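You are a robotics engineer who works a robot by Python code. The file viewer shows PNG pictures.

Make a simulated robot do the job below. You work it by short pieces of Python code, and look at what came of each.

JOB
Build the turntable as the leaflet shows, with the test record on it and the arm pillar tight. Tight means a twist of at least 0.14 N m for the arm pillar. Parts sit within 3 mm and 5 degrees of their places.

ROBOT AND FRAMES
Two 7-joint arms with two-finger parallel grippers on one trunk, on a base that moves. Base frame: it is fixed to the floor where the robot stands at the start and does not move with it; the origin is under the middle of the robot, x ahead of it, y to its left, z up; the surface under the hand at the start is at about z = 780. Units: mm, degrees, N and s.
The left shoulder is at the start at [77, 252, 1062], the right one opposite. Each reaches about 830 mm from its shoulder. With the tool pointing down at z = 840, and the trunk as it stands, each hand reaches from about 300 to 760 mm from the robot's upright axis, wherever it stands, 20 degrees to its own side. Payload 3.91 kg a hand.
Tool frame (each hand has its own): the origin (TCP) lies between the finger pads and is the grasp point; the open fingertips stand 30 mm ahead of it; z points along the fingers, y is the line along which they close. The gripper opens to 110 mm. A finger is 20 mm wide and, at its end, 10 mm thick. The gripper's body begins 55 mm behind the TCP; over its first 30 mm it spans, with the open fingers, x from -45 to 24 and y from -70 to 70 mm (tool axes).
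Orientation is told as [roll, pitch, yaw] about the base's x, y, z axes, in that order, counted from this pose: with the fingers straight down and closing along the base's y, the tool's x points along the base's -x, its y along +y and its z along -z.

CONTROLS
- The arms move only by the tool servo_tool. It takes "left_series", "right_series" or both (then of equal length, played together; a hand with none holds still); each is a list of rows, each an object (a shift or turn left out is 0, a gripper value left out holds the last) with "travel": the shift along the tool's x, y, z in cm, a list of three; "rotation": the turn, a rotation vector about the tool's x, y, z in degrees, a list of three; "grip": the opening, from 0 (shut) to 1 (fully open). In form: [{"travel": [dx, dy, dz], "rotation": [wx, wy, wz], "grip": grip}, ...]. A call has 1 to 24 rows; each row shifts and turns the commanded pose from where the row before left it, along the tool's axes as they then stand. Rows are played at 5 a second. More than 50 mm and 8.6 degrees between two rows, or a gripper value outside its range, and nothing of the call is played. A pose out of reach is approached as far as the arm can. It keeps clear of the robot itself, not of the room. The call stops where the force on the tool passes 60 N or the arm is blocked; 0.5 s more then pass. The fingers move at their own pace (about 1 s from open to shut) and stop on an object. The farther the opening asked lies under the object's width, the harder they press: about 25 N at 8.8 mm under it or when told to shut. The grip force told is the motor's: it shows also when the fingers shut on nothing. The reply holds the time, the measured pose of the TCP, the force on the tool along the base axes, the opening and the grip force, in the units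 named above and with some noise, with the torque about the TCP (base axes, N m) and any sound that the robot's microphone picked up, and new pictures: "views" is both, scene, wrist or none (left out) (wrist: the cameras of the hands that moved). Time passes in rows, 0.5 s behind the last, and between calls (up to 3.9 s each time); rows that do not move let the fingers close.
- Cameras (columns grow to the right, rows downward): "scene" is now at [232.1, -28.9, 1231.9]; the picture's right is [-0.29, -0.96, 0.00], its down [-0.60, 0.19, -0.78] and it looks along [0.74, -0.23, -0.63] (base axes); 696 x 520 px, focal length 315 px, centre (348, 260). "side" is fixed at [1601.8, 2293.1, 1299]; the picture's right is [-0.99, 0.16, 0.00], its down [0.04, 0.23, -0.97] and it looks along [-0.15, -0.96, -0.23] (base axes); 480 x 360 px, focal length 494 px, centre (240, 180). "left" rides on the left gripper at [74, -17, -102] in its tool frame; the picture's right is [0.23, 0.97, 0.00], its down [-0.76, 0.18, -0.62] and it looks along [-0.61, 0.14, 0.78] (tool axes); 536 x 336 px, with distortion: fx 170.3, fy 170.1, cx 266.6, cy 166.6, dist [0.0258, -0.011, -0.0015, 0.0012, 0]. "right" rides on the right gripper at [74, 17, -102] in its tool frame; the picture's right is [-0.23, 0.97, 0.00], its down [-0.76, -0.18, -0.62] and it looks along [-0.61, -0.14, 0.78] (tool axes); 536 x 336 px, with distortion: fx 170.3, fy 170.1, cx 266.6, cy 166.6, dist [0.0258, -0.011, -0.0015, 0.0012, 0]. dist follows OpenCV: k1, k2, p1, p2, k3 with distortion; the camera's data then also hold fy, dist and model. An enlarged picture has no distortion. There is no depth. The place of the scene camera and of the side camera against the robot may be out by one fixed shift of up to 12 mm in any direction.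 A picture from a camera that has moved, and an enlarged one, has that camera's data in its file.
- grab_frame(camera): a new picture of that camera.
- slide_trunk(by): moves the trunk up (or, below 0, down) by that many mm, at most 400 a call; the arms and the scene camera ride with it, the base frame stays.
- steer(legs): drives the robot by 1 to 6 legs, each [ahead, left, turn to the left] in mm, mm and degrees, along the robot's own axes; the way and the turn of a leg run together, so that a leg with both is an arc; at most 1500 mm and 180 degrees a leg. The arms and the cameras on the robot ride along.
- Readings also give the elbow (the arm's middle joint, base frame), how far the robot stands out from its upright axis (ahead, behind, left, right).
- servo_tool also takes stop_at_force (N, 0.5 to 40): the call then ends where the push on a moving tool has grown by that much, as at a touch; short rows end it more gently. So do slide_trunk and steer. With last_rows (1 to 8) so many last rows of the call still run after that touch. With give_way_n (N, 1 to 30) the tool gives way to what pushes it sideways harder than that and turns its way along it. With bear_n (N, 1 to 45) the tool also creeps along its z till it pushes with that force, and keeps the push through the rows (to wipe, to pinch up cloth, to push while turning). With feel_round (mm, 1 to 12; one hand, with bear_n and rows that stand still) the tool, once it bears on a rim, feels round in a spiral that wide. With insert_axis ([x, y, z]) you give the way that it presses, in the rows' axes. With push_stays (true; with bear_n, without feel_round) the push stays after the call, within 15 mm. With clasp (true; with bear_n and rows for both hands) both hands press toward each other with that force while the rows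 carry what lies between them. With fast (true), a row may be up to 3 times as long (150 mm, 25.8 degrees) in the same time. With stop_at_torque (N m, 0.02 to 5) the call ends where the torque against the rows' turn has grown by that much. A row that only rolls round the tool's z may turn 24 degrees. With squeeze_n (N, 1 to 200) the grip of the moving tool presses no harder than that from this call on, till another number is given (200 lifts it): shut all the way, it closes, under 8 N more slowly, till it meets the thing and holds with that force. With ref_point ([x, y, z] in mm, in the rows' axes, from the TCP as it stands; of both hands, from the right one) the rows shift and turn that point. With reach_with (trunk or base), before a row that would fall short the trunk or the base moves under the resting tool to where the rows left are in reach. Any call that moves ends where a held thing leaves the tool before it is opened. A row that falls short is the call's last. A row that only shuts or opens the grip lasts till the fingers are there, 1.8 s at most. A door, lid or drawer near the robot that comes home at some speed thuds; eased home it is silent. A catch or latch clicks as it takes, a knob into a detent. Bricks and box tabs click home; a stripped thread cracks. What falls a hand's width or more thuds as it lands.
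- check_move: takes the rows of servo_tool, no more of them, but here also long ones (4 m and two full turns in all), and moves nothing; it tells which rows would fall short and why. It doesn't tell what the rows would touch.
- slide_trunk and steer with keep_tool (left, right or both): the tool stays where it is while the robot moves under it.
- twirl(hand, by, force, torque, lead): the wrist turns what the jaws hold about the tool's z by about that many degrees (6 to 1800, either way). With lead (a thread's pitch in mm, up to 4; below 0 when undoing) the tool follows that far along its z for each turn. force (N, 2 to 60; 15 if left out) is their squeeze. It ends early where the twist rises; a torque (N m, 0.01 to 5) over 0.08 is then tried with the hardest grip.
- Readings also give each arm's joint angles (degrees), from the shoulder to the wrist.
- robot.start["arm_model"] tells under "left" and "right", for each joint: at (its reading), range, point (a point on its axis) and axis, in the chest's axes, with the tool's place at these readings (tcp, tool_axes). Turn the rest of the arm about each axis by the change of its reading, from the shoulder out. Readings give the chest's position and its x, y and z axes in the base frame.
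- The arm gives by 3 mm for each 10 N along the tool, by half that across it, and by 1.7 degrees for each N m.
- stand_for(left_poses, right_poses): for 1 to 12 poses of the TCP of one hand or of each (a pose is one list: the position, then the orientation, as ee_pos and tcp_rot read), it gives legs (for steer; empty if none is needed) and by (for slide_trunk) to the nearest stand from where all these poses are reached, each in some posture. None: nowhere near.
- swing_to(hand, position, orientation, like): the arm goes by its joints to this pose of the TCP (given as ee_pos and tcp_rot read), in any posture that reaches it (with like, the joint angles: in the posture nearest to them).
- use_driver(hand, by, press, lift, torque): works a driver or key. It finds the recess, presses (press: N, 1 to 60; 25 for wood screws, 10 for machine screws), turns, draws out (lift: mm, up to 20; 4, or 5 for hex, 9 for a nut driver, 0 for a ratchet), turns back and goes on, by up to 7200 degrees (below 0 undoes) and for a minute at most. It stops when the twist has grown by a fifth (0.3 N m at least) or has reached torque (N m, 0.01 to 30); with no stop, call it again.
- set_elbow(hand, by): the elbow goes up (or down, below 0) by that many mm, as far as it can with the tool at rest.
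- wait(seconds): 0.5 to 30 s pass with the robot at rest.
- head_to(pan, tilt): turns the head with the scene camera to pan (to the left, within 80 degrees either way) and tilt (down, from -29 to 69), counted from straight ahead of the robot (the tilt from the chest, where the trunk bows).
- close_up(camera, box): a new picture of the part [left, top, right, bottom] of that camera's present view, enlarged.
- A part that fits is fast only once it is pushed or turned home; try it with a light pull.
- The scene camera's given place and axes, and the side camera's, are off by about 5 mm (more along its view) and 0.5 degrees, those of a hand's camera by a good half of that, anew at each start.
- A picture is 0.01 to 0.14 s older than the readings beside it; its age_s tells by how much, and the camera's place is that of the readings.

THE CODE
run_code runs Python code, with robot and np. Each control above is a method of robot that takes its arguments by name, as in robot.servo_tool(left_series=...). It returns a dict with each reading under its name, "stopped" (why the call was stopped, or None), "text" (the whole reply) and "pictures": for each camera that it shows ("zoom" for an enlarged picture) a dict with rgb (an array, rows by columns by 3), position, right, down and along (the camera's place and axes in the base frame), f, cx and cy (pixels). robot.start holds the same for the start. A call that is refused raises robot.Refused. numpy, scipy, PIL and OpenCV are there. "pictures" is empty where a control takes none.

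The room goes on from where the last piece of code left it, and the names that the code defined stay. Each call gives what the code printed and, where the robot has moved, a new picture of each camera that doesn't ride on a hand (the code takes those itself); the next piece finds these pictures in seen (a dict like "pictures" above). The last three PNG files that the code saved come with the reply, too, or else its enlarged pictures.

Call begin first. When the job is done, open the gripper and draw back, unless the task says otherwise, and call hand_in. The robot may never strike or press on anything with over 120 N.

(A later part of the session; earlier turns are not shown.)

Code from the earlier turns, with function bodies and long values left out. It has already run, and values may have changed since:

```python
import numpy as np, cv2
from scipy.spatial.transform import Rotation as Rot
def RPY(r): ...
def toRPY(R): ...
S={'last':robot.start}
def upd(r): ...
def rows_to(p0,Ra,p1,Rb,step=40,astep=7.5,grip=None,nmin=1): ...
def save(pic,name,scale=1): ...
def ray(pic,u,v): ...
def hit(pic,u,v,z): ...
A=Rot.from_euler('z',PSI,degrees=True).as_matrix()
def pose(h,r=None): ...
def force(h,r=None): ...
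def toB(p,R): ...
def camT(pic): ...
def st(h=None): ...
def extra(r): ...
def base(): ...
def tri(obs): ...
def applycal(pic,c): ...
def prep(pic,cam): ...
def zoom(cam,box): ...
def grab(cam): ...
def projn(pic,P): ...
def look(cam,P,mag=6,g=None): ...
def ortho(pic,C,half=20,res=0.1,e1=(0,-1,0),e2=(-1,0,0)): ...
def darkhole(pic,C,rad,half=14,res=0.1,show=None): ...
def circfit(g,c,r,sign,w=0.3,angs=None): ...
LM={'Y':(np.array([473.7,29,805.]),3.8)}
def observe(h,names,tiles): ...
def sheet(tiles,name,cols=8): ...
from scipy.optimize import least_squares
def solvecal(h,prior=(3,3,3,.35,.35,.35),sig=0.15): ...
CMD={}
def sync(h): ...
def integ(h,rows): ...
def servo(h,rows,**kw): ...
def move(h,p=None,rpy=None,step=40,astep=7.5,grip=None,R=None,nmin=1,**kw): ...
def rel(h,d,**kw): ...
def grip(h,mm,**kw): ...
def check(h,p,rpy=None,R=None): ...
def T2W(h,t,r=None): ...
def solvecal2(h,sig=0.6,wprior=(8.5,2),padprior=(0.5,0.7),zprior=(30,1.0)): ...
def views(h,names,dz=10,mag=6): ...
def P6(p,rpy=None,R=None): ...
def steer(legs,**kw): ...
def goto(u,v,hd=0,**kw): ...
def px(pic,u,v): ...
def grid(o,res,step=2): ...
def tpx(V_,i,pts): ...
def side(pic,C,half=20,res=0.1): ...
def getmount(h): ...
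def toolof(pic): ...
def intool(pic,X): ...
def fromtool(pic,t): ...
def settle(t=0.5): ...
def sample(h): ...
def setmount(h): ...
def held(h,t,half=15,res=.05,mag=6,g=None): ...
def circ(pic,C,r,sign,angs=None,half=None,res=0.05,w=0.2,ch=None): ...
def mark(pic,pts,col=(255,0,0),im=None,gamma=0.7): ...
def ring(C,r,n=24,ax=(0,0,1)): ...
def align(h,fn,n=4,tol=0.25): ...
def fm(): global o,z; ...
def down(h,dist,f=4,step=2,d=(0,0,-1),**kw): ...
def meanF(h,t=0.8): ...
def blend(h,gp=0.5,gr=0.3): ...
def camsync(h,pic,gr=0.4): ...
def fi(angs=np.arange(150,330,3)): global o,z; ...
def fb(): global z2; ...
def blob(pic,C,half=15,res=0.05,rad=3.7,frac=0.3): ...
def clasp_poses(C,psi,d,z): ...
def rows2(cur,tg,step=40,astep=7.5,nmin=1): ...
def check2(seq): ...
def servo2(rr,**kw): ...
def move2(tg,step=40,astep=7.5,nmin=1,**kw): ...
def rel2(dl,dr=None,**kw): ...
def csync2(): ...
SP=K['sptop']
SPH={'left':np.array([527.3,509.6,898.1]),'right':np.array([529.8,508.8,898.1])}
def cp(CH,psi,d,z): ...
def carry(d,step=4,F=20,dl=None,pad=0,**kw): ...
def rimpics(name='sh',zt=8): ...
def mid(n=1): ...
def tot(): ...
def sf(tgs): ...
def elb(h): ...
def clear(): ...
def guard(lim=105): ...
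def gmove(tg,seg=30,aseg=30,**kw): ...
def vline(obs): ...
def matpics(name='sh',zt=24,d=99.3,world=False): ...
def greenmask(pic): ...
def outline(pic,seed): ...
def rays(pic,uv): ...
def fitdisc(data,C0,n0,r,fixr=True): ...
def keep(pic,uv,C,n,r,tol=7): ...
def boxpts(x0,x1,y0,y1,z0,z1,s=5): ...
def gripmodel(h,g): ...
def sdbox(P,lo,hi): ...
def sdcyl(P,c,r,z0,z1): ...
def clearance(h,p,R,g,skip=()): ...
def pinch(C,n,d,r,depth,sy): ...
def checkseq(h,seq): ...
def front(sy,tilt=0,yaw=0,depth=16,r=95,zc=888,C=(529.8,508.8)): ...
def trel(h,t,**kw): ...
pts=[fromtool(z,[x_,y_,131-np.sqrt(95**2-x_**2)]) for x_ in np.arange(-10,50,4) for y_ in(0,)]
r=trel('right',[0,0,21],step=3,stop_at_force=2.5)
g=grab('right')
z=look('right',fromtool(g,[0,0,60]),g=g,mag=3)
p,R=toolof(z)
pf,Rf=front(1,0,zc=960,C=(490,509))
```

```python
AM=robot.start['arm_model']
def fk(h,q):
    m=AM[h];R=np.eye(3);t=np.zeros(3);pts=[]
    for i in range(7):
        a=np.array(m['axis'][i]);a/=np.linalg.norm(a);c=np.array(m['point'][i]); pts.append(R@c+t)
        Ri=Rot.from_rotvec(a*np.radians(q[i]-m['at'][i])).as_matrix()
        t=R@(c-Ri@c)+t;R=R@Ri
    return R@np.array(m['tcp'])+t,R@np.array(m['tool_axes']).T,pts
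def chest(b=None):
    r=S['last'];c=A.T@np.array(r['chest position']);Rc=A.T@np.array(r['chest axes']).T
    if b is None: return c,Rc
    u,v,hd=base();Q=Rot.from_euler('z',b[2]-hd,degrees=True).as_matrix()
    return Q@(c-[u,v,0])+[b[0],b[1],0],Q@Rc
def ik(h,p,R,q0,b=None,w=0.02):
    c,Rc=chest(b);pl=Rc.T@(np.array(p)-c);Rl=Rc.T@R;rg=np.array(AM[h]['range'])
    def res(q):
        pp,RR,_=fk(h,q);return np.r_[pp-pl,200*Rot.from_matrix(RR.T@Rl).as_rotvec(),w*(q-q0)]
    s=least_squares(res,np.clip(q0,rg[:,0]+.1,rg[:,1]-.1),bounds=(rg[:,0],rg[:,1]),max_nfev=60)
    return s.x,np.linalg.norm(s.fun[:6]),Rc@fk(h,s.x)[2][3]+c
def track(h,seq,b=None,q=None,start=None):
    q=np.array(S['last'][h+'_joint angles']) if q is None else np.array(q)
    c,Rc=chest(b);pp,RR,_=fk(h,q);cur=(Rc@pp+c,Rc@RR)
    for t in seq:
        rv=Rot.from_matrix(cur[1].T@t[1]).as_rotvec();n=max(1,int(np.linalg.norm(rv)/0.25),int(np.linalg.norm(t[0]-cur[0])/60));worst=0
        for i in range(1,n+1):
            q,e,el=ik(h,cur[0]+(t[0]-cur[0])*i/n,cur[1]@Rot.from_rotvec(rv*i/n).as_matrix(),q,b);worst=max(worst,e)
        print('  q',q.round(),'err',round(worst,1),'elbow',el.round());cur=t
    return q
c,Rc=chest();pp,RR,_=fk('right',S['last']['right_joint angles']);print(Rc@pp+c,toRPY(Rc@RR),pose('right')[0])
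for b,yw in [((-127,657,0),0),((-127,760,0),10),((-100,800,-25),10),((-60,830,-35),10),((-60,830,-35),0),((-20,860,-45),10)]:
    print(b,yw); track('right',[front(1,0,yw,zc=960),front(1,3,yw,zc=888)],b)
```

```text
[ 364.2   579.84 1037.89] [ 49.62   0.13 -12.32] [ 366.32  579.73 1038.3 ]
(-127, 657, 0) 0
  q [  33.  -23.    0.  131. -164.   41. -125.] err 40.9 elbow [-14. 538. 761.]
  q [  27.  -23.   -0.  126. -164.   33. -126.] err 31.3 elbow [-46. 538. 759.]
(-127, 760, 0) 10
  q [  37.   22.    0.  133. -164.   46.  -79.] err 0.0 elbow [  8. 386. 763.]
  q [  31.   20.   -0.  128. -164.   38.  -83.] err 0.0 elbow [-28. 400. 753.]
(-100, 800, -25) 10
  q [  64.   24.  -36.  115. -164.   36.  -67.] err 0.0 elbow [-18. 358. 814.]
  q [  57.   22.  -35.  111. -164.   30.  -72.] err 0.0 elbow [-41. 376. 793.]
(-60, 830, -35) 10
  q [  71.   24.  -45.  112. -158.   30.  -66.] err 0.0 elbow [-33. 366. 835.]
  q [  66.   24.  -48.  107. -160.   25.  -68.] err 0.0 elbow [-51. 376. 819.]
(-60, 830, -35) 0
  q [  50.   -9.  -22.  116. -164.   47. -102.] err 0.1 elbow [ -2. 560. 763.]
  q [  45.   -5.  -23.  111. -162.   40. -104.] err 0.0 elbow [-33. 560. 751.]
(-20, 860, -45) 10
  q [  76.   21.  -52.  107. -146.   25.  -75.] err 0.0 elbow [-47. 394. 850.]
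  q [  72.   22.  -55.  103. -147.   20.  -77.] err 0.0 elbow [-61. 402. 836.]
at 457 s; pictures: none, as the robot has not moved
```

```python
for b,yw in [((-127,657,0),0),((-127,740,0),0),((-127,740,0),10)]:
    pf,Rf=front(1,0,yw,zc=960)
    q,e,el=ik('right',pf,Rf,np.array([90,50,-70,120,-20,-40,80.]),b); print(b,yw,q.round(),e,el.round())
    track('right',[front(1,3,yw,zc=888)],b,q=q)
for b,yw in [((-20,860,-45),10),((-20,830,-45),12),((0,880,-55),10),((30,900,-60),5)]:
    print(b,yw); q=track('right',[front(1,0,yw,zc=960),front(1,3,yw,zc=888)],b)
for yw in(0,5,10,15,20): print(yw,clearance('right',*front(1,3,yw,depth=15),3),clearance('right',*front(1,3,yw,depth=15,r=87.5),3)['body'])
```

```text
(-127, 657, 0) 0 [ 54.  22. -38. 132. -30. -67. 137.] 0.009236223179068293 [ 88. 300. 783.]
  q [ 47.  23. -39. 127. -35. -61. 143.] err 0.0 elbow [ 54. 294. 771.]
(-127, 740, 0) 0 [ 46.  32. -24. 135. -18. -59. 136.] 0.00970856555995987 [ 47. 323. 795.]
  q [ 39.  31. -24. 130. -24. -52. 140.] err 0.0 elbow [ 12. 329. 781.]
(-127, 740, 0) 10 [ 42.  40. -16. 134.  -2. -45. 133.] 0.011482058596239448 [ 24. 283. 816.]
  q [ 35.  37. -17. 129.  -8. -38. 133.] err 0.0 elbow [ -6. 296. 799.]
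(-20, 860, -45) 10
  q [  76.   21.  -52.  107. -146.   25.  -75.] err 0.0 elbow [-47. 394. 850.]
  q [  72.   22.  -55.  103. -147.   20.  -77.] err 0.0 elbow [-61. 402. 836.]
(-20, 830, -45) 12
  q [  75.   20.  -53.  109. -148.   26.  -74.] err 0.0 elbow [-40. 371. 846.]
  q [  72.   21.  -56.  104. -148.   21.  -76.] err 0.0 elbow [-55. 379. 831.]
(0, 880, -55) 10
  q [  84.   16.  -61.   99. -132.   19.  -85.] err 0.0 elbow [-60. 419. 876.]
  q [  82.   17.  -66.   94. -131.   14.  -87.] err 0.0 elbow [-69. 424. 865.]
(30, 900, -60) 5
  q [  81.   13.  -59.  101. -139.   22.  -80.] err 0.0 elbow [-60. 460. 862.]
  q [  78.   14.  -64.   97. -139.   17.  -83.] err 0.0 elbow [-72. 467. 849.]
0 {'fing': (3.2, 'platter'), 'body': (26.6, 'plinth'), 'wrist': (97.4, 'table'), 'cam': (72.5, 'plinth')} (19.1, 'plinth')
5 {'fing': (3.2, 'platter'), 'body': (22.0, 'plinth'), 'wrist': (96.5, 'table'), 'cam': (75.4, 'plinth')} (14.6, 'plinth')
10 {'fing': (3.2, 'platter'), 'body': (16.2, 'plinth'), 'wrist': (92.4, 'plinth'), 'cam': (77.1, 'plinth')} (8.9, 'plinth')
15 {'fing': (3.2, 'platter'), 'body': (9.3, 'plinth'), 'wrist': (84.3, 'plinth'), 'cam': (77.7, 'plinth')} (2.1, 'plinth')
20 {'fing': (3.2, 'platter'), 'body': (1.2, 'plinth'), 'wrist': (74.7, 'plinth'), 'cam': (77.1, 'plinth')} (-5.6, 'plinth')
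at 457 s; pictures: none, as the robot has not moved
```

```python
steer([[0,0,-45]]); goto(-20,860,-45); st(); print(elb('left'),clear())
upd(robot.head_to(pan=12,tilt=35))
seq=[front(1,0,10,zc=980,C=(450,520)),front(1,3,10,zc=920),front(1,3,10,zc=888),front(1,3,10,zc=888,C=(490,502))]
checkseq('right',seq)
```

```text
base [-127.98  660.44  -44.  ]
base [-14.65 867.08 -44.9 ]
left p [ 399.54  750.64 1007.7 ] rpy [   0.2    0.2 -105.5] F [ 0.58 -0.82  1.2 ] T [ 0.03 -0.03 -0.02] open 109.7 gf 0.0 q [151.5, 53.6, -96.4, 129.8, 114.4, -92.6, 15.1]
right p [ 276.15  460.   1038.4 ] rpy [ 49.8   0.1 -57.1] F [ 0.19  0.7  -1.1 ] T [-0.02  0.05  0.01] open 2.6 gf 24.9 q [118.6, 47.5, -68.7, 114.5, -74.9, 59.2, -101.4]
[ 531.61 1027.64 1171.9 ] 136.84147765492293
5 every row is in reach
at 464 s; pictures: scene, side
```

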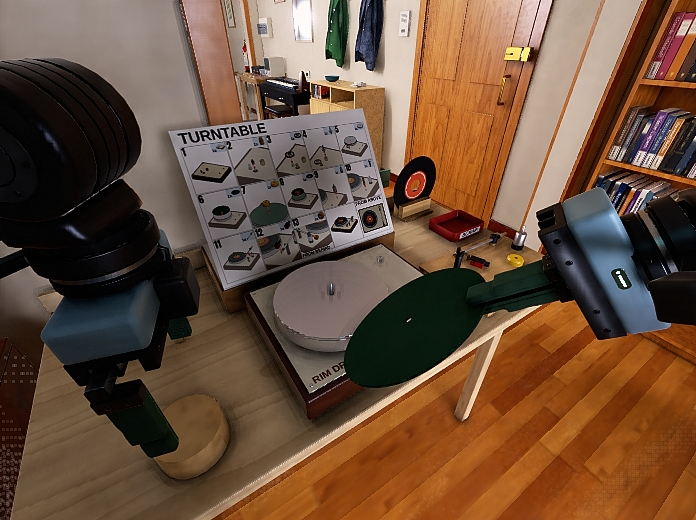

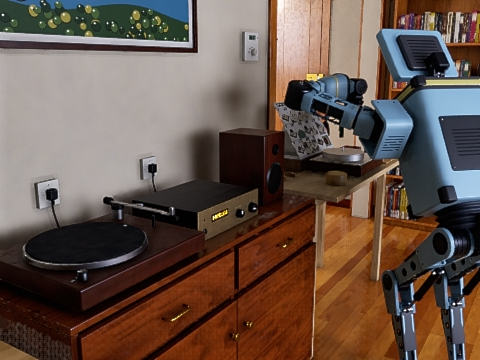

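```python
pf,Rf=front(1,0,10,zc=985,C=(380,490),depth=15)
move('right',pf,R=Rf,step=20,astep=4); settle(); camsync('right',grab('right')); st('right')
pf,Rf=front(1,0,10,zc=925,C=(400,486),depth=15)
move('right',pf,R=Rf,step=12); settle(); camsync('right',grab('right')); st('right'); print(elb('right'))
check('left',[545,520,1005],[0,0,-90])
```

```text
right p [271.57 469.54 986.2 ] rpy [ 90.    0.  -80.1] F [-0.69 -0.73 -1.6 ] T [-0.01  0.14 -0.03] open 2.6 gf 24.8 q [71.7, 50.9, -49.6, 134.0, -151.7, 22.2, -53.9]
right p [291.99 468.61 925.8 ] rpy [ 89.9  -0.1 -80. ] F [ 1.36  0.12 -1.6 ] T [-0.02  0.11 -0.05] open 2.6 gf 25.3 q [62.1, 44.5, -47.8, 126.5, -147.5, 17.2, -69.2]
[-186.75  377.47  854.9 ]
every row is in reach
at 470 s; pictures: scene, side
```

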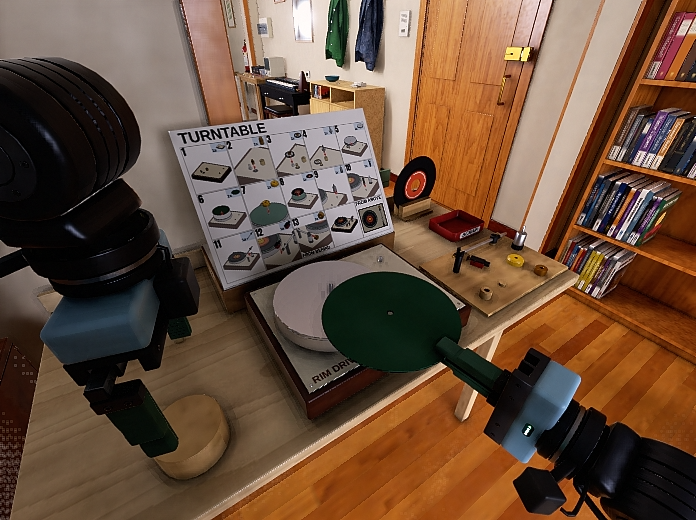

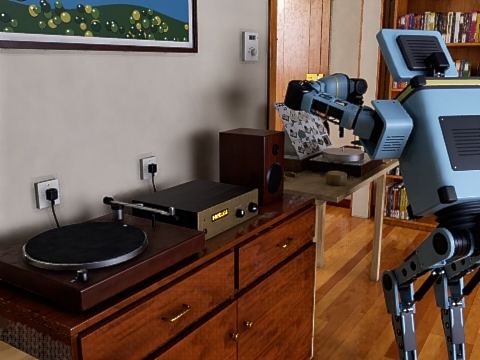

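```python
camsync('left',grab('left'))
gmove({'left':(np.array([545,520,1000.]),RPY([0,0,-90]))},seg=70); settle(1); st('left')
gl=grab('left'); zl0=look('left',SP,g=gl)
gr=grab('right'); zr0=look('right',SP+[0,0,5],g=gr)
save(np.hstack([grid(ortho(zl0,SP,15,.05),.05,1),cv2.resize(mark(zr0,[SPH['right']]),(960,600))]),'sh'); save(gl,'g',2)
```

```text
clear 284 [ 494.05  821.01 1152.3 ]
left p [ 546.05  518.53 1002.4 ] rpy [ -0.1  -0.2 -90.2] F [-0.56  0.04  0.3 ] T [-0.02 -0.01 -0.01] open 109.7 gf 0.0 q [139.5, 18.1, -99.1, 58.7, 106.0, -95.3, -5.2]
at 475 s; pictures: scene, side, sh.png, g.png
```

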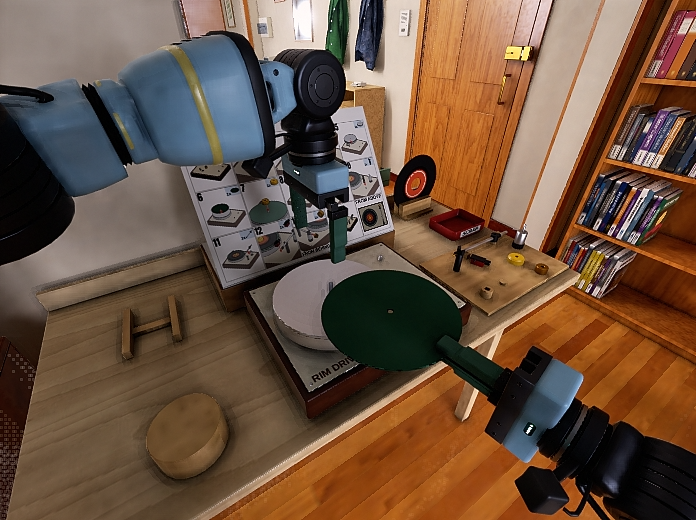

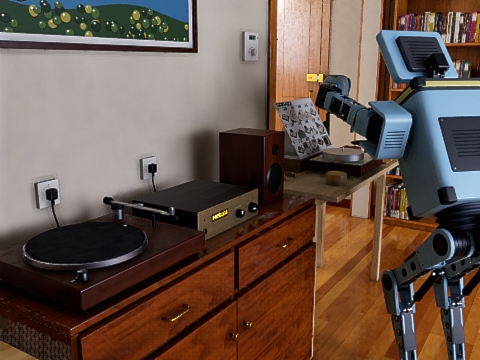

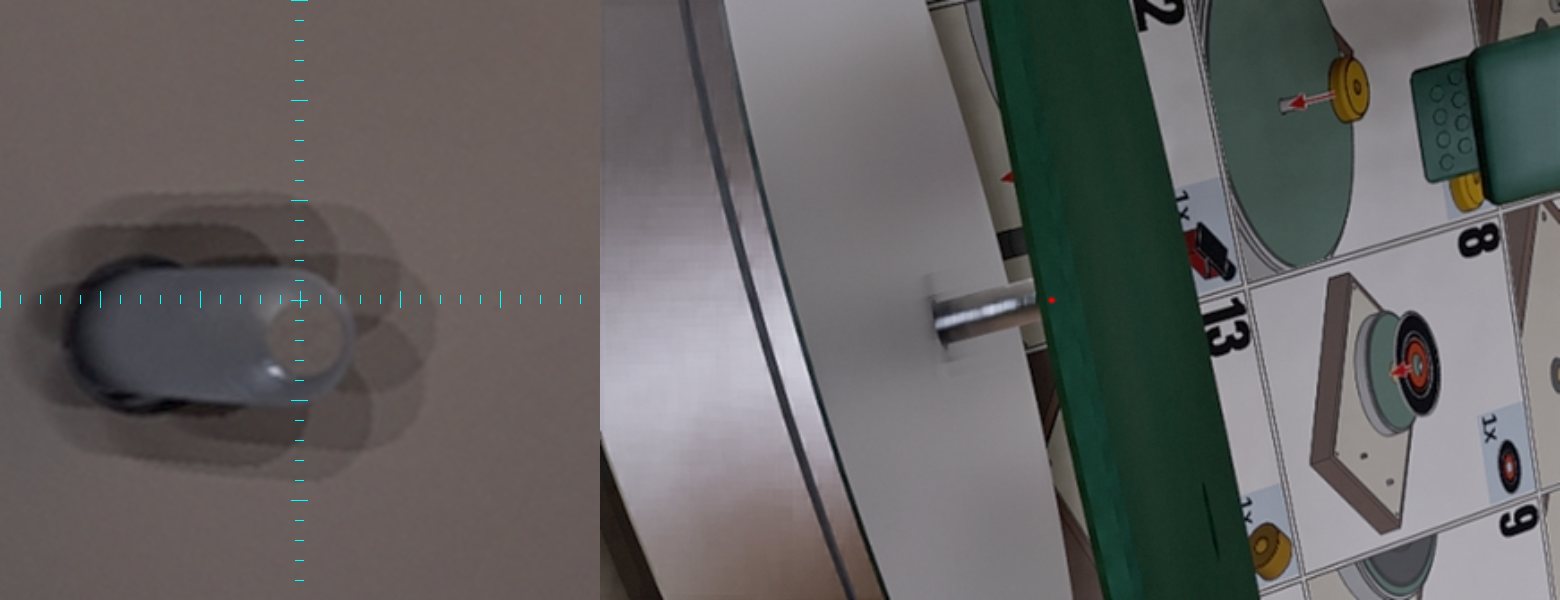

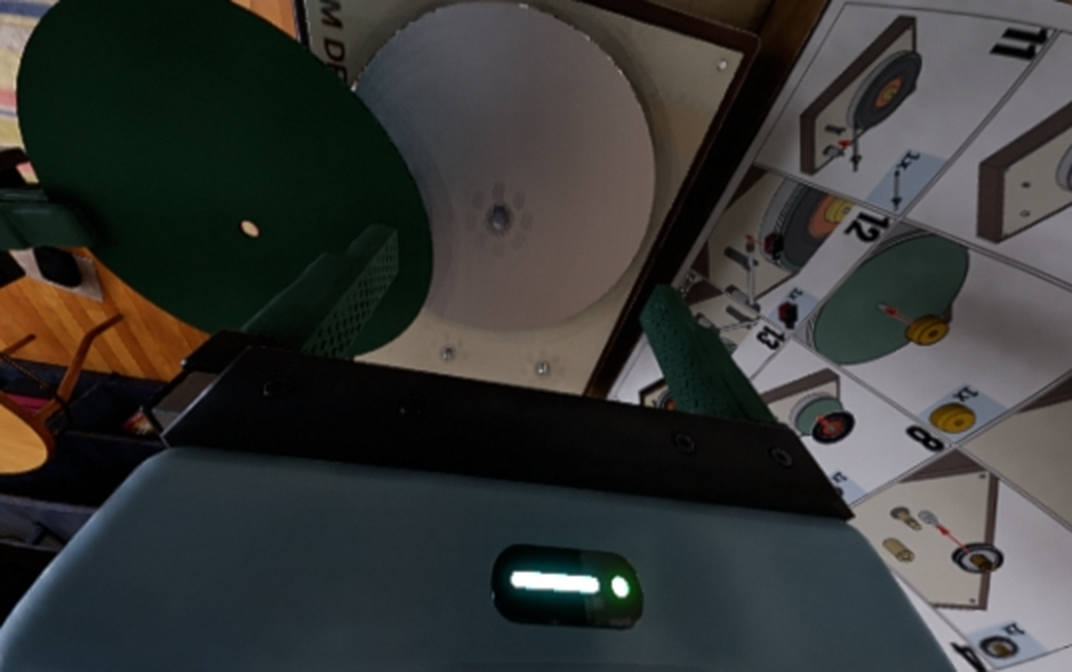

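```python
SPL=np.array([526.9,508.55,898.1])
pf,Rf=front(1,2.5,10,zc=920,depth=15); move('right',pf,R=Rf,step=12); settle(); camsync('right',grab('right'))
pf,Rf=front(1,2.5,10,zc=910,depth=15); move('right',pf,R=Rf,step=4); settle(1); gr=grab('right'); camsync('right',gr); st('right')
def holeview(name='sh',zoff=1.5,zc=110.6):
    gr=grab('right'); H=fromtool(gr,[0,zoff,zc]); z=look('left',[SPL[0],SPL[1],H[2]]); print('kin',H, 'leftcam',z['position'])
    o=grid(mark(dict(rgb=ortho(z,[SPL[0],SPL[1],H[2]],12,.04)),[],gamma=.6),.04,1)
    zs=zoom('side',[325,135,365,165]); save(np.hstack([o,cv2.resize(mark(zs,[]),(800,600))]),name); return z,H
z,H=holeview(); print(zl0['position'])
```

```text
right p [418.37 488.76 914.3 ] rpy [ 87.4   0.1 -79.9] F [ 0.5   0.04 -0.7 ] T [-0.01  0.11  0.  ] open 2.6 gf 25.3 q [73.6, 23.2, -53.6, 106.2, -146.0, 23.2, -76.1]
kin [527.88 508.32 911.86] leftcam [ 530.53  591.19 1101.65]
[ 530.53  591.19 1101.65]
at 480 s; pictures: scene, side, sh.png
```

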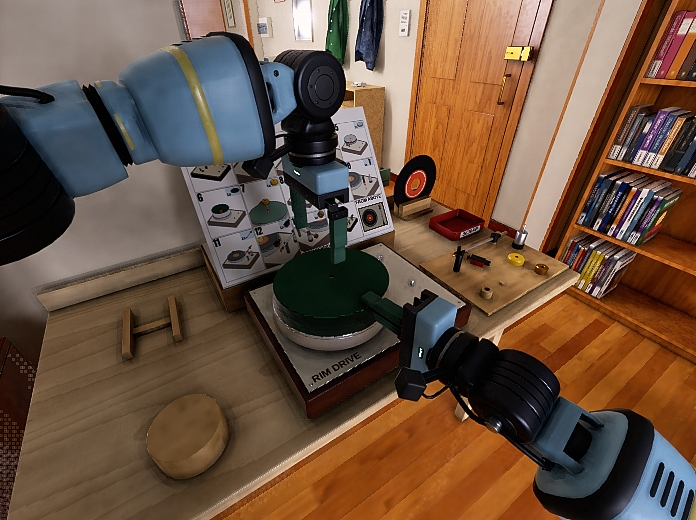

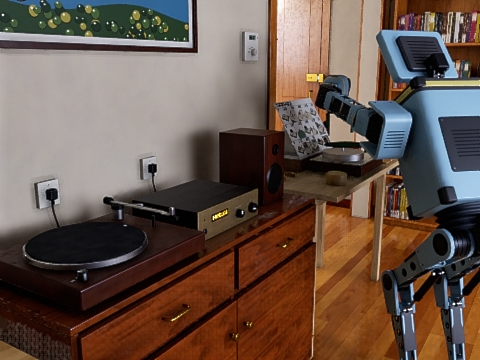

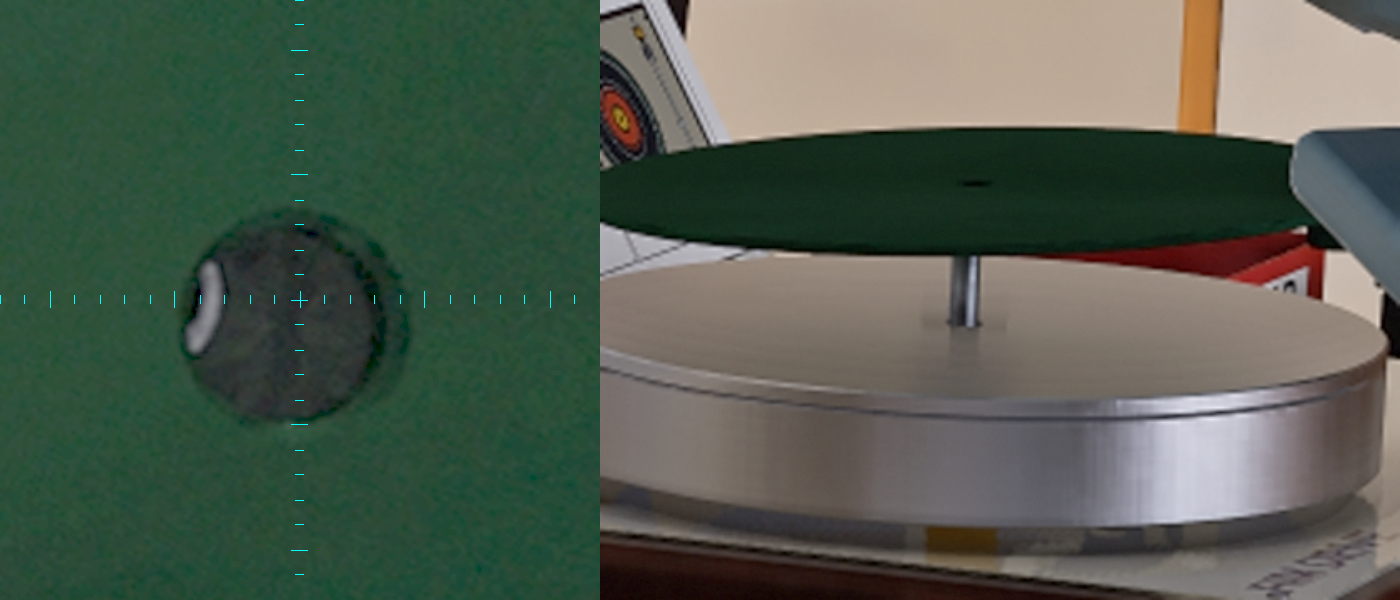

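```python
rel('right',[0.9,-0.1,-7],step=2); settle(); z,H=holeview('sh0')
r=down('right',10,3,step=1.5); print(meanF('right')); z,H=holeview()
```

```text
kin [529.44 508.93 902.09] leftcam [ 530.53  591.19 1101.55]
stopped: None
right p [419.87 490.99 897.8 ] rpy [ 87.4   0.1 -79.9] F [-0.52 -0.32 -1.1 ] T [-0.01  0.09 -0.02] open 2.6 gf 25.2 q [72.2, 22.9, -54.4, 104.6, -146.6, 20.9, -77.1]
[-0.28 -0.29 -0.98]
kin [528.91 508.52 893.39] leftcam [ 530.53  591.19 1101.55]
at 484 s; pictures: scene, side, sh0.png, sh.png
```

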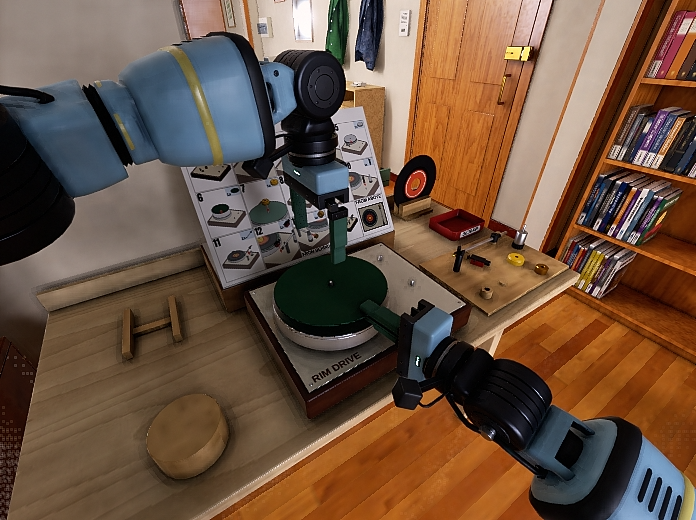

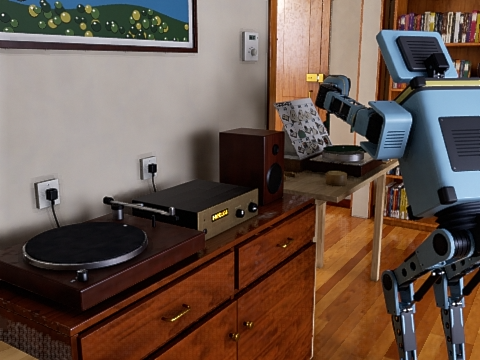

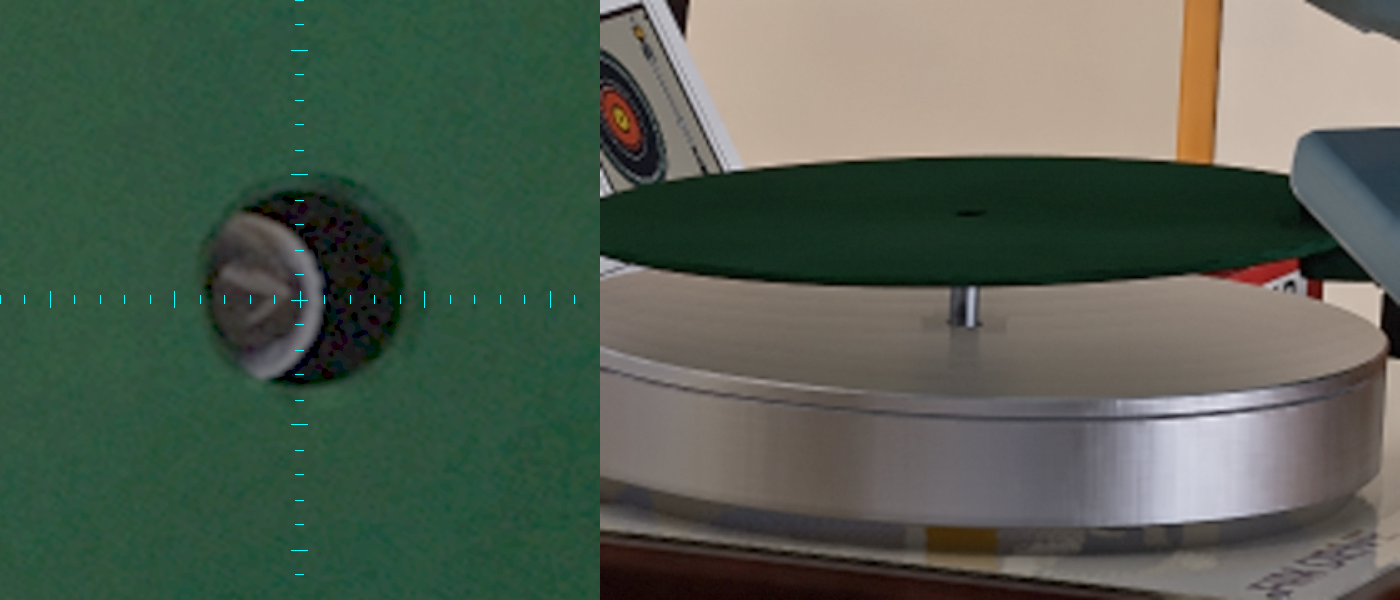

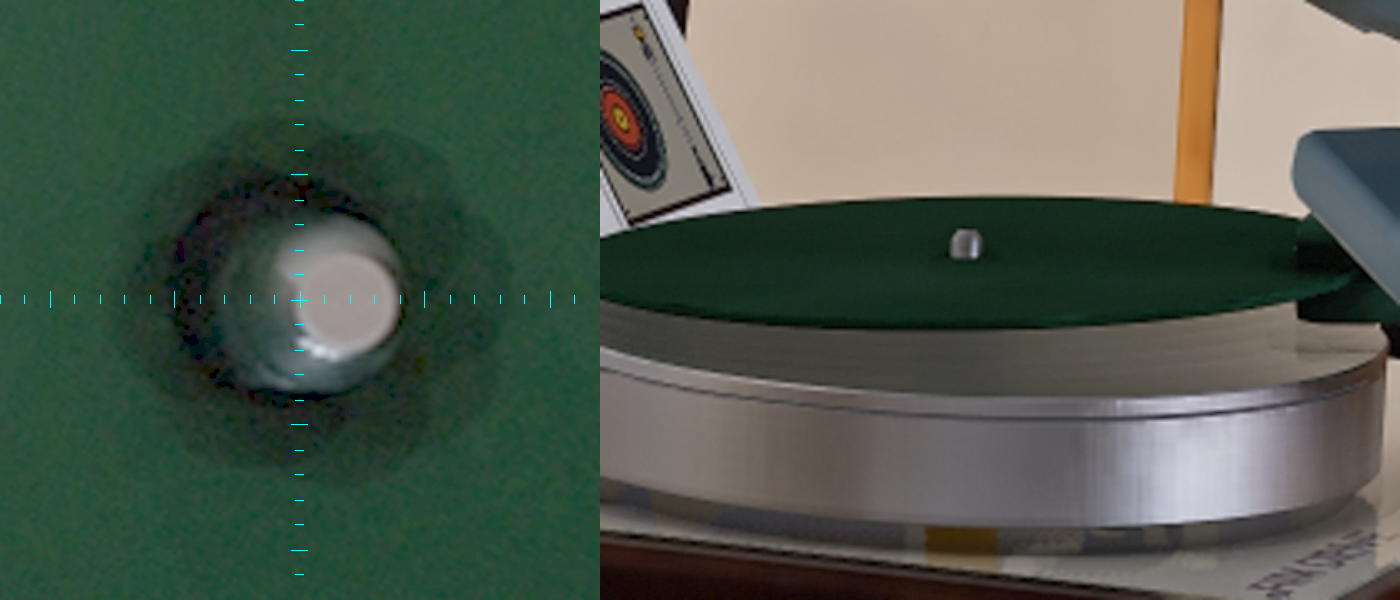

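```python
r=down('right',5,2.5,step=1.25); print(meanF('right'))
rel('right',[0,0,2.5],grip=7/110); grip('right',7); print(meanF('right')); st('right'); z,H=holeview('sh0')
d=-np.array([np.cos(np.radians(10)),np.sin(np.radians(10)),0])
r=rel('right',d*30,step=3,stop_at_force=5); print(r['stopped']); settle(1); st('right')
z=look('left',[527,508.5,879],mag=2); save(mark(z,ring([527,508.5,879],95,90)),'sh1',2); save(mark(zoom('side',[320,135,370,172]),[]),'sh',2)
```

```text
stopped: None
right p [420.37 489.05 892.6 ] rpy [ 87.4   0.1 -79.8] F [ 0.1   0.35 -0.5 ] T [-0.03  0.09  0.02] open 2.6 gf 25.1 q [72.1, 23.1, -54.7, 104.1, -146.4, 20.2, -77.4]
[-0.21 -0.26 -0.68]
[-0.09  0.16 -0.73]
right p [420.13 490.69 896.2 ] rpy [ 87.4   0.1 -79.9] F [ 0.23 -0.73  0.6 ] T [-0.02 -0.01  0.04] open 7.4 gf 0.5 q [72.0, 23.0, -54.4, 104.5, -146.5, 20.7, -77.3]
kin [528.38 509.42 890.24] leftcam [ 530.53  591.19 1101.65]
None
right p [392.04 485.36 896.2 ] rpy [ 87.4   0.1 -79.9] F [ 0.56 -0.04  0.1 ] T [ 0.01 -0.    0.  ] open 7.3 gf 0.0 q [69.6, 27.3, -53.0, 109.8, -146.1, 21.1, -76.8]
at 491 s; pictures: scene, side, sh0.png, sh1.png, sh.png
```

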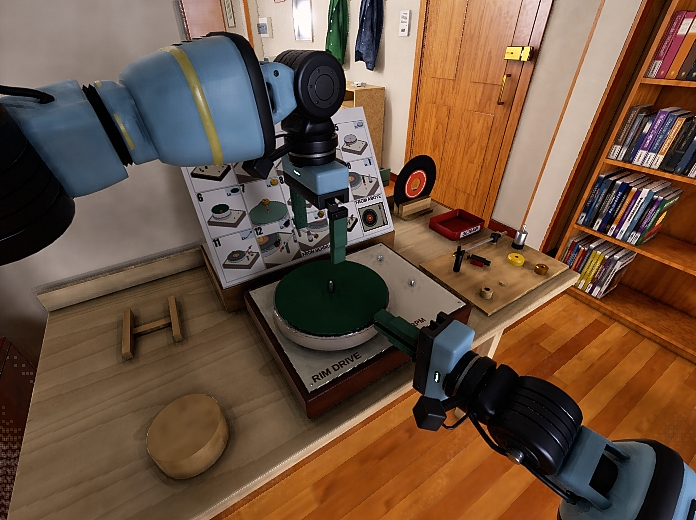

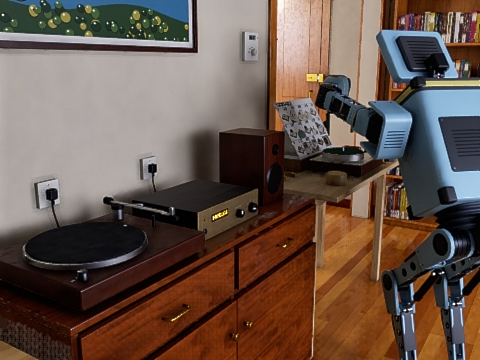

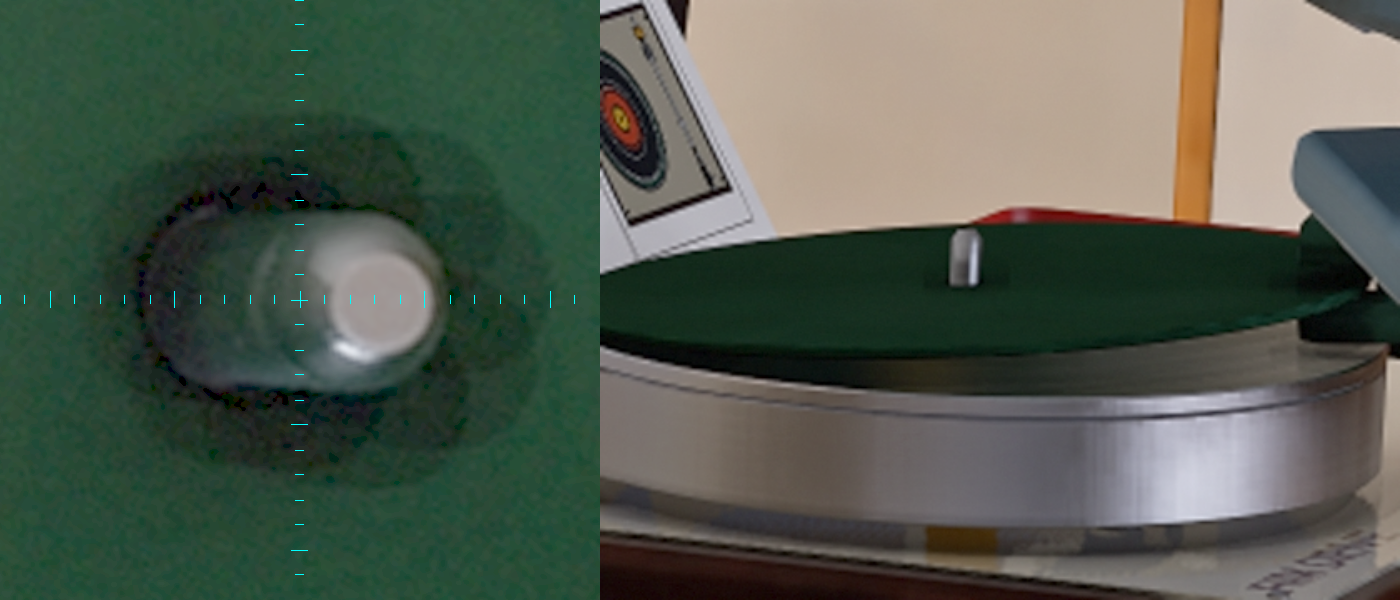

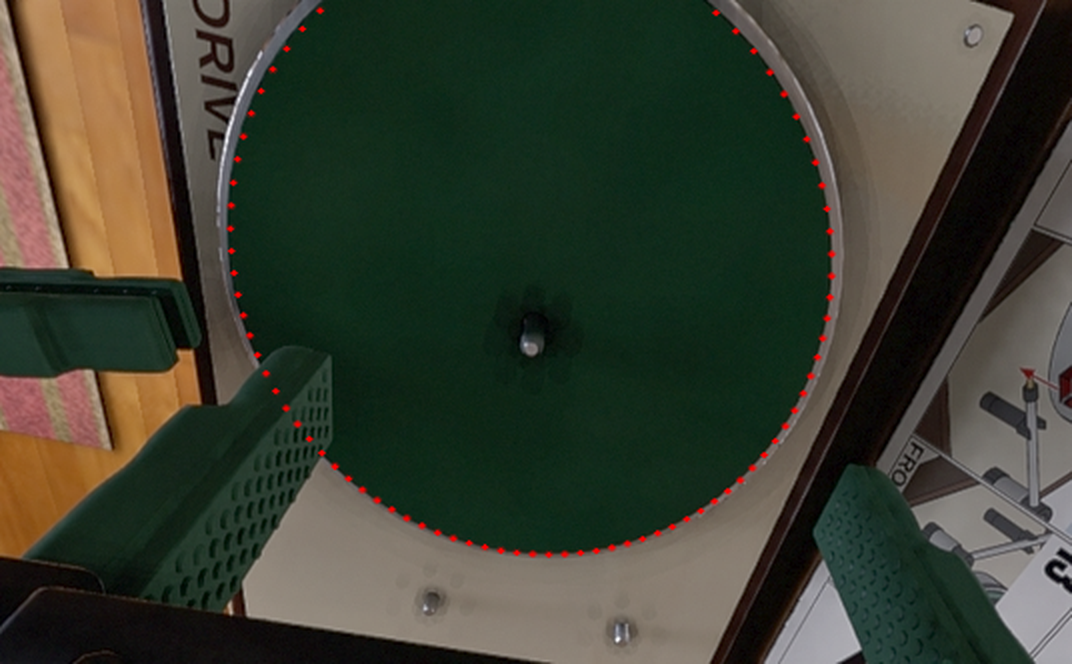

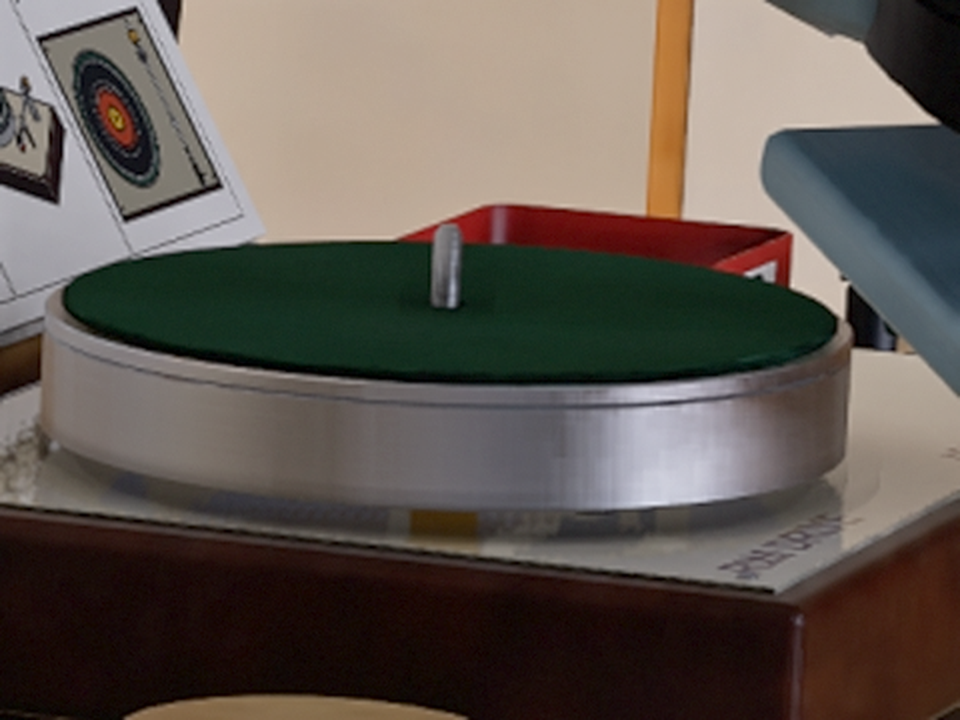

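```python
gmove({'left':(np.array([380,760,1010.]),RPY([0,0,-60]))},seg=70)
rel('right',[-50,-10,70],step=20)
move('right',[270,470,990],[0,0,-45],step=20,astep=5,grip=60/110); st('right')
goto(-30,700,-45); steer([[0,0,45]]); goto(60,500,0); st()
upd(robot.head_to(pan=-25,tilt=45))
```

```text
!! cmd-meas [-4.67  0.94 -2.2 ] 0.14142134726243147
clear 139 [ 526.69 1031.31 1174.5 ]
right p [269.93 470.5  992.7 ] rpy [ -0.2   0.  -44.9] F [1.05 0.78 1.4 ] T [-0.01  0.03 -0.02] open 59.6 gf 0.0 q [129.9, 24.4, -79.9, 100.7, -80.3, 101.9, -102.2]
base [-34.85 691.71 -45.1 ]
base [-35.   690.51   0.3 ]
base [ 60.72 507.53   0.2 ]
left p [ 416.23  716.66 1012.  ] rpy [ -0.2   0.  -14.8] F [-0.02 -0.28  0.1 ] T [ 0.03 -0.02  0.  ] open 109.7 gf 0.1 q [152.8, 53.9, -95.9, 132.4, 116.4, -92.0, 62.8]
right p [540.76 432.71 992.2 ] rpy [-0.2 -0.1  0.4] F [-0.03 -0.42  0.6 ] T [ 0.02  0.01 -0.01] open 59.6 gf 0.0 q [129.7, 24.5, -80.0, 100.8, -80.4, 101.7, -102.2]
at 512 s; pictures: scene, side
```

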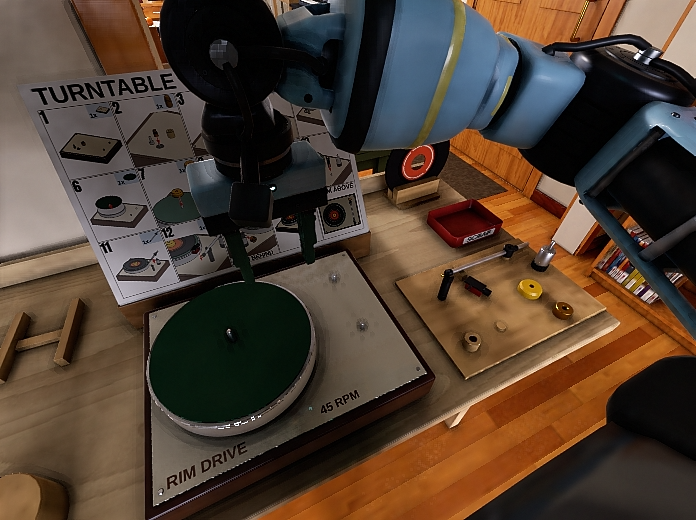

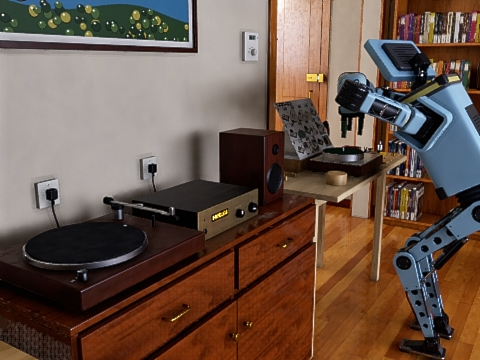

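```python
Y=LM['Y'][0].copy()
move('right',[Y[0],Y[1]+40,930],[0,0,-25],grip=50/110); settle(); camsync('right',grab('right'))
move('right',[Y[0],Y[1],900],[0,0,-25]); settle(); z=look('right',Y); camsync('right',z); P,r_,e,o=darkhole(z,Y,3.95); print(P,r_,e)
save(grab('right'),'g',2)
move('right',[P[0],P[1],845],[0,0,-25],step=12,stop_at_force=5); settle(); z=look('right',Y); camsync('right',z); P,r_,e,o=darkhole(z,Y,3.95); print(P,r_,e,intool(z,P))
move('right',[P[0],P[1],820.5],[0,0,-25],step=5,stop_at_force=4); settle(); z=look('right',Y); P,r_,e,o=darkhole(z,Y,3.95); t=intool(z,P); print(P,r_,e,t); st('right')
save(mark(look('right',Y,mag=3.5),[]),'sh',2)
```

```text
[470.81  24.77 800.94] 3.9320627579052805 0.004695845729708026
[470.78  23.63 800.94] 3.9488329472269457 0.012634215813701388 [-1.14  1.38 44.21]
[470.01  23.49 800.94] 3.953964847873576 0.0033748544601273525 [ 2.09  0.02 20.82]
right p [472.35  24.1  821.  ] rpy [ -0.2   0.  -25.1] F [ 0.42 -0.03 -0.6 ] T [-0.    0.05 -0.01] open 49.6 gf 0.0 q [110.2, 87.5, -87.7, 111.6, -94.0, 81.6, -130.1]
at 522 s; pictures: scene, side, g.png, sh.png
```

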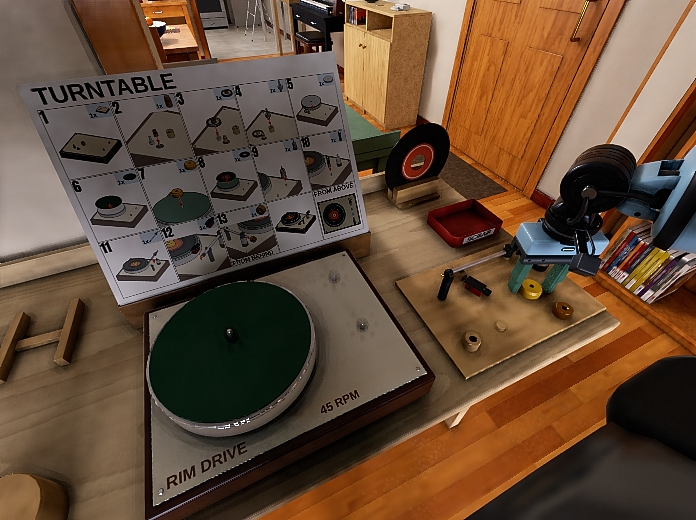

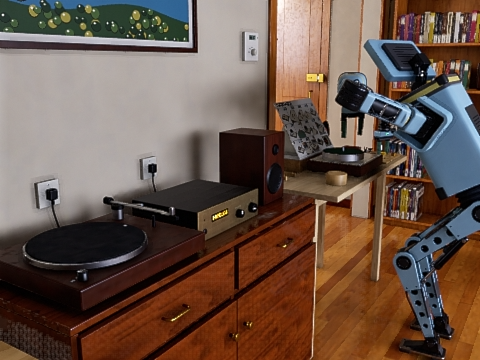

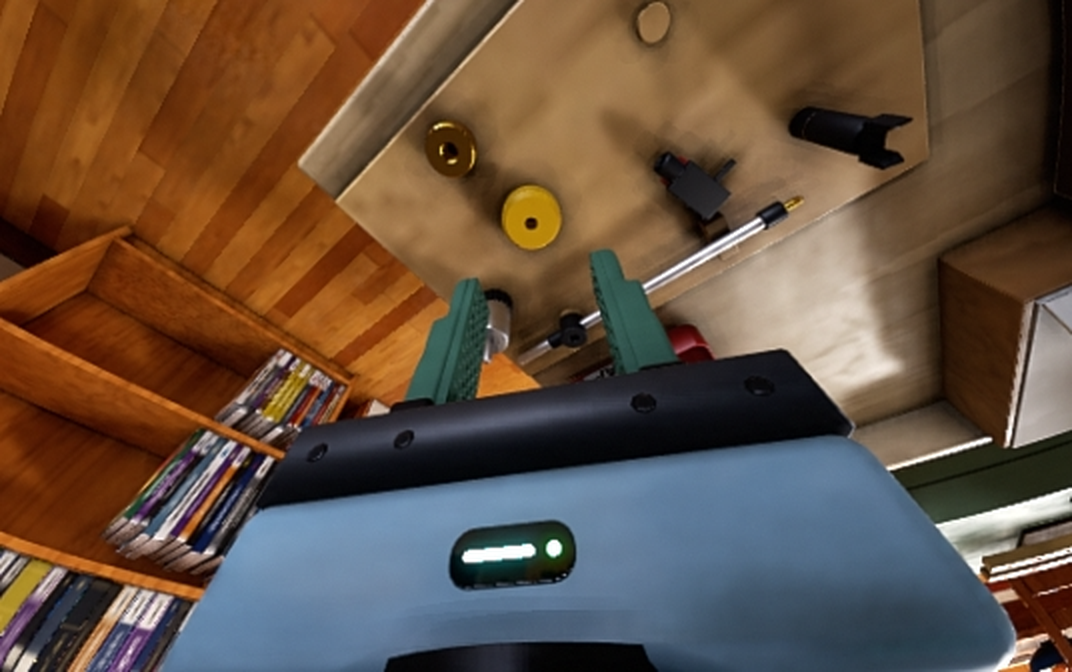

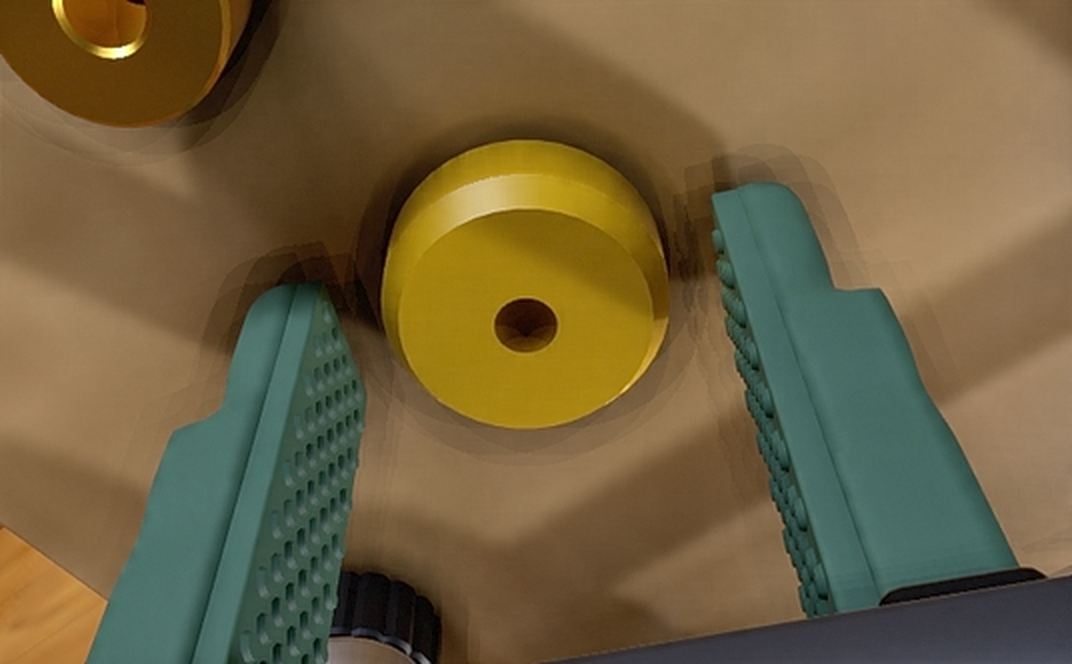

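```python
trel('right',[2.0,0,2.2],step=1.5,stop_at_force=4); grip('right',42); grip('right',0); print(meanF('right')); st('right')
zg=look('right',Y); zt=toolof(zg)[0][2]-Y[2]; print(zt)
rel('right',[0,0,30],step=10); settle(); g=grab('right'); z=look('right',fromtool(g,[0,0,zt]),g=g); P,r_,e,o=darkhole(z,fromtool(z,[0,0,zt]),3.95); HT=intool(z,P); print(HT,r_,e)
HP=HT+[0,0,14.5]
rel('right',[0,0,110]); move('right',[530,480,965],[0,0,0]); settle(); camsync('right',grab('right'))
move('right',[555,509,950],[0,0,0],step=15); settle(); z=look('right',SP); camsync('right',z); st('right')
save(np.hstack([grid(ortho(z,SPH['right'],15,.05),.05,1),cv2.resize(mark(z,[]),(960,600))]),'sh')
```

```text
[-0.01  0.28 -0.14]
right p [470.13  25.75 819.3 ] rpy [ -0.2   0.1 -25.2] F [ 0.42 -0.03  0.4 ] T [ 0.   -0.04  0.  ] open 35.4 gf 25.0 q [109.8, 87.6, -87.9, 112.0, -94.3, 81.1, -129.7]
17.376751102381945
[ 0.04  0.05 17.38] 3.9432061630989694 0.015092339104052855
right p [555.04 510.18 946.7 ] rpy [-0.2  0.1 -0.2] F [-0.32 -0.54  0.1 ] T [-0.    0.05 -0.02] open 35.4 gf 25.4 q [127.0, 11.9, -83.0, 90.4, -85.1, 98.1, -100.3]
at 533 s; pictures: scene, side, sh.png
```

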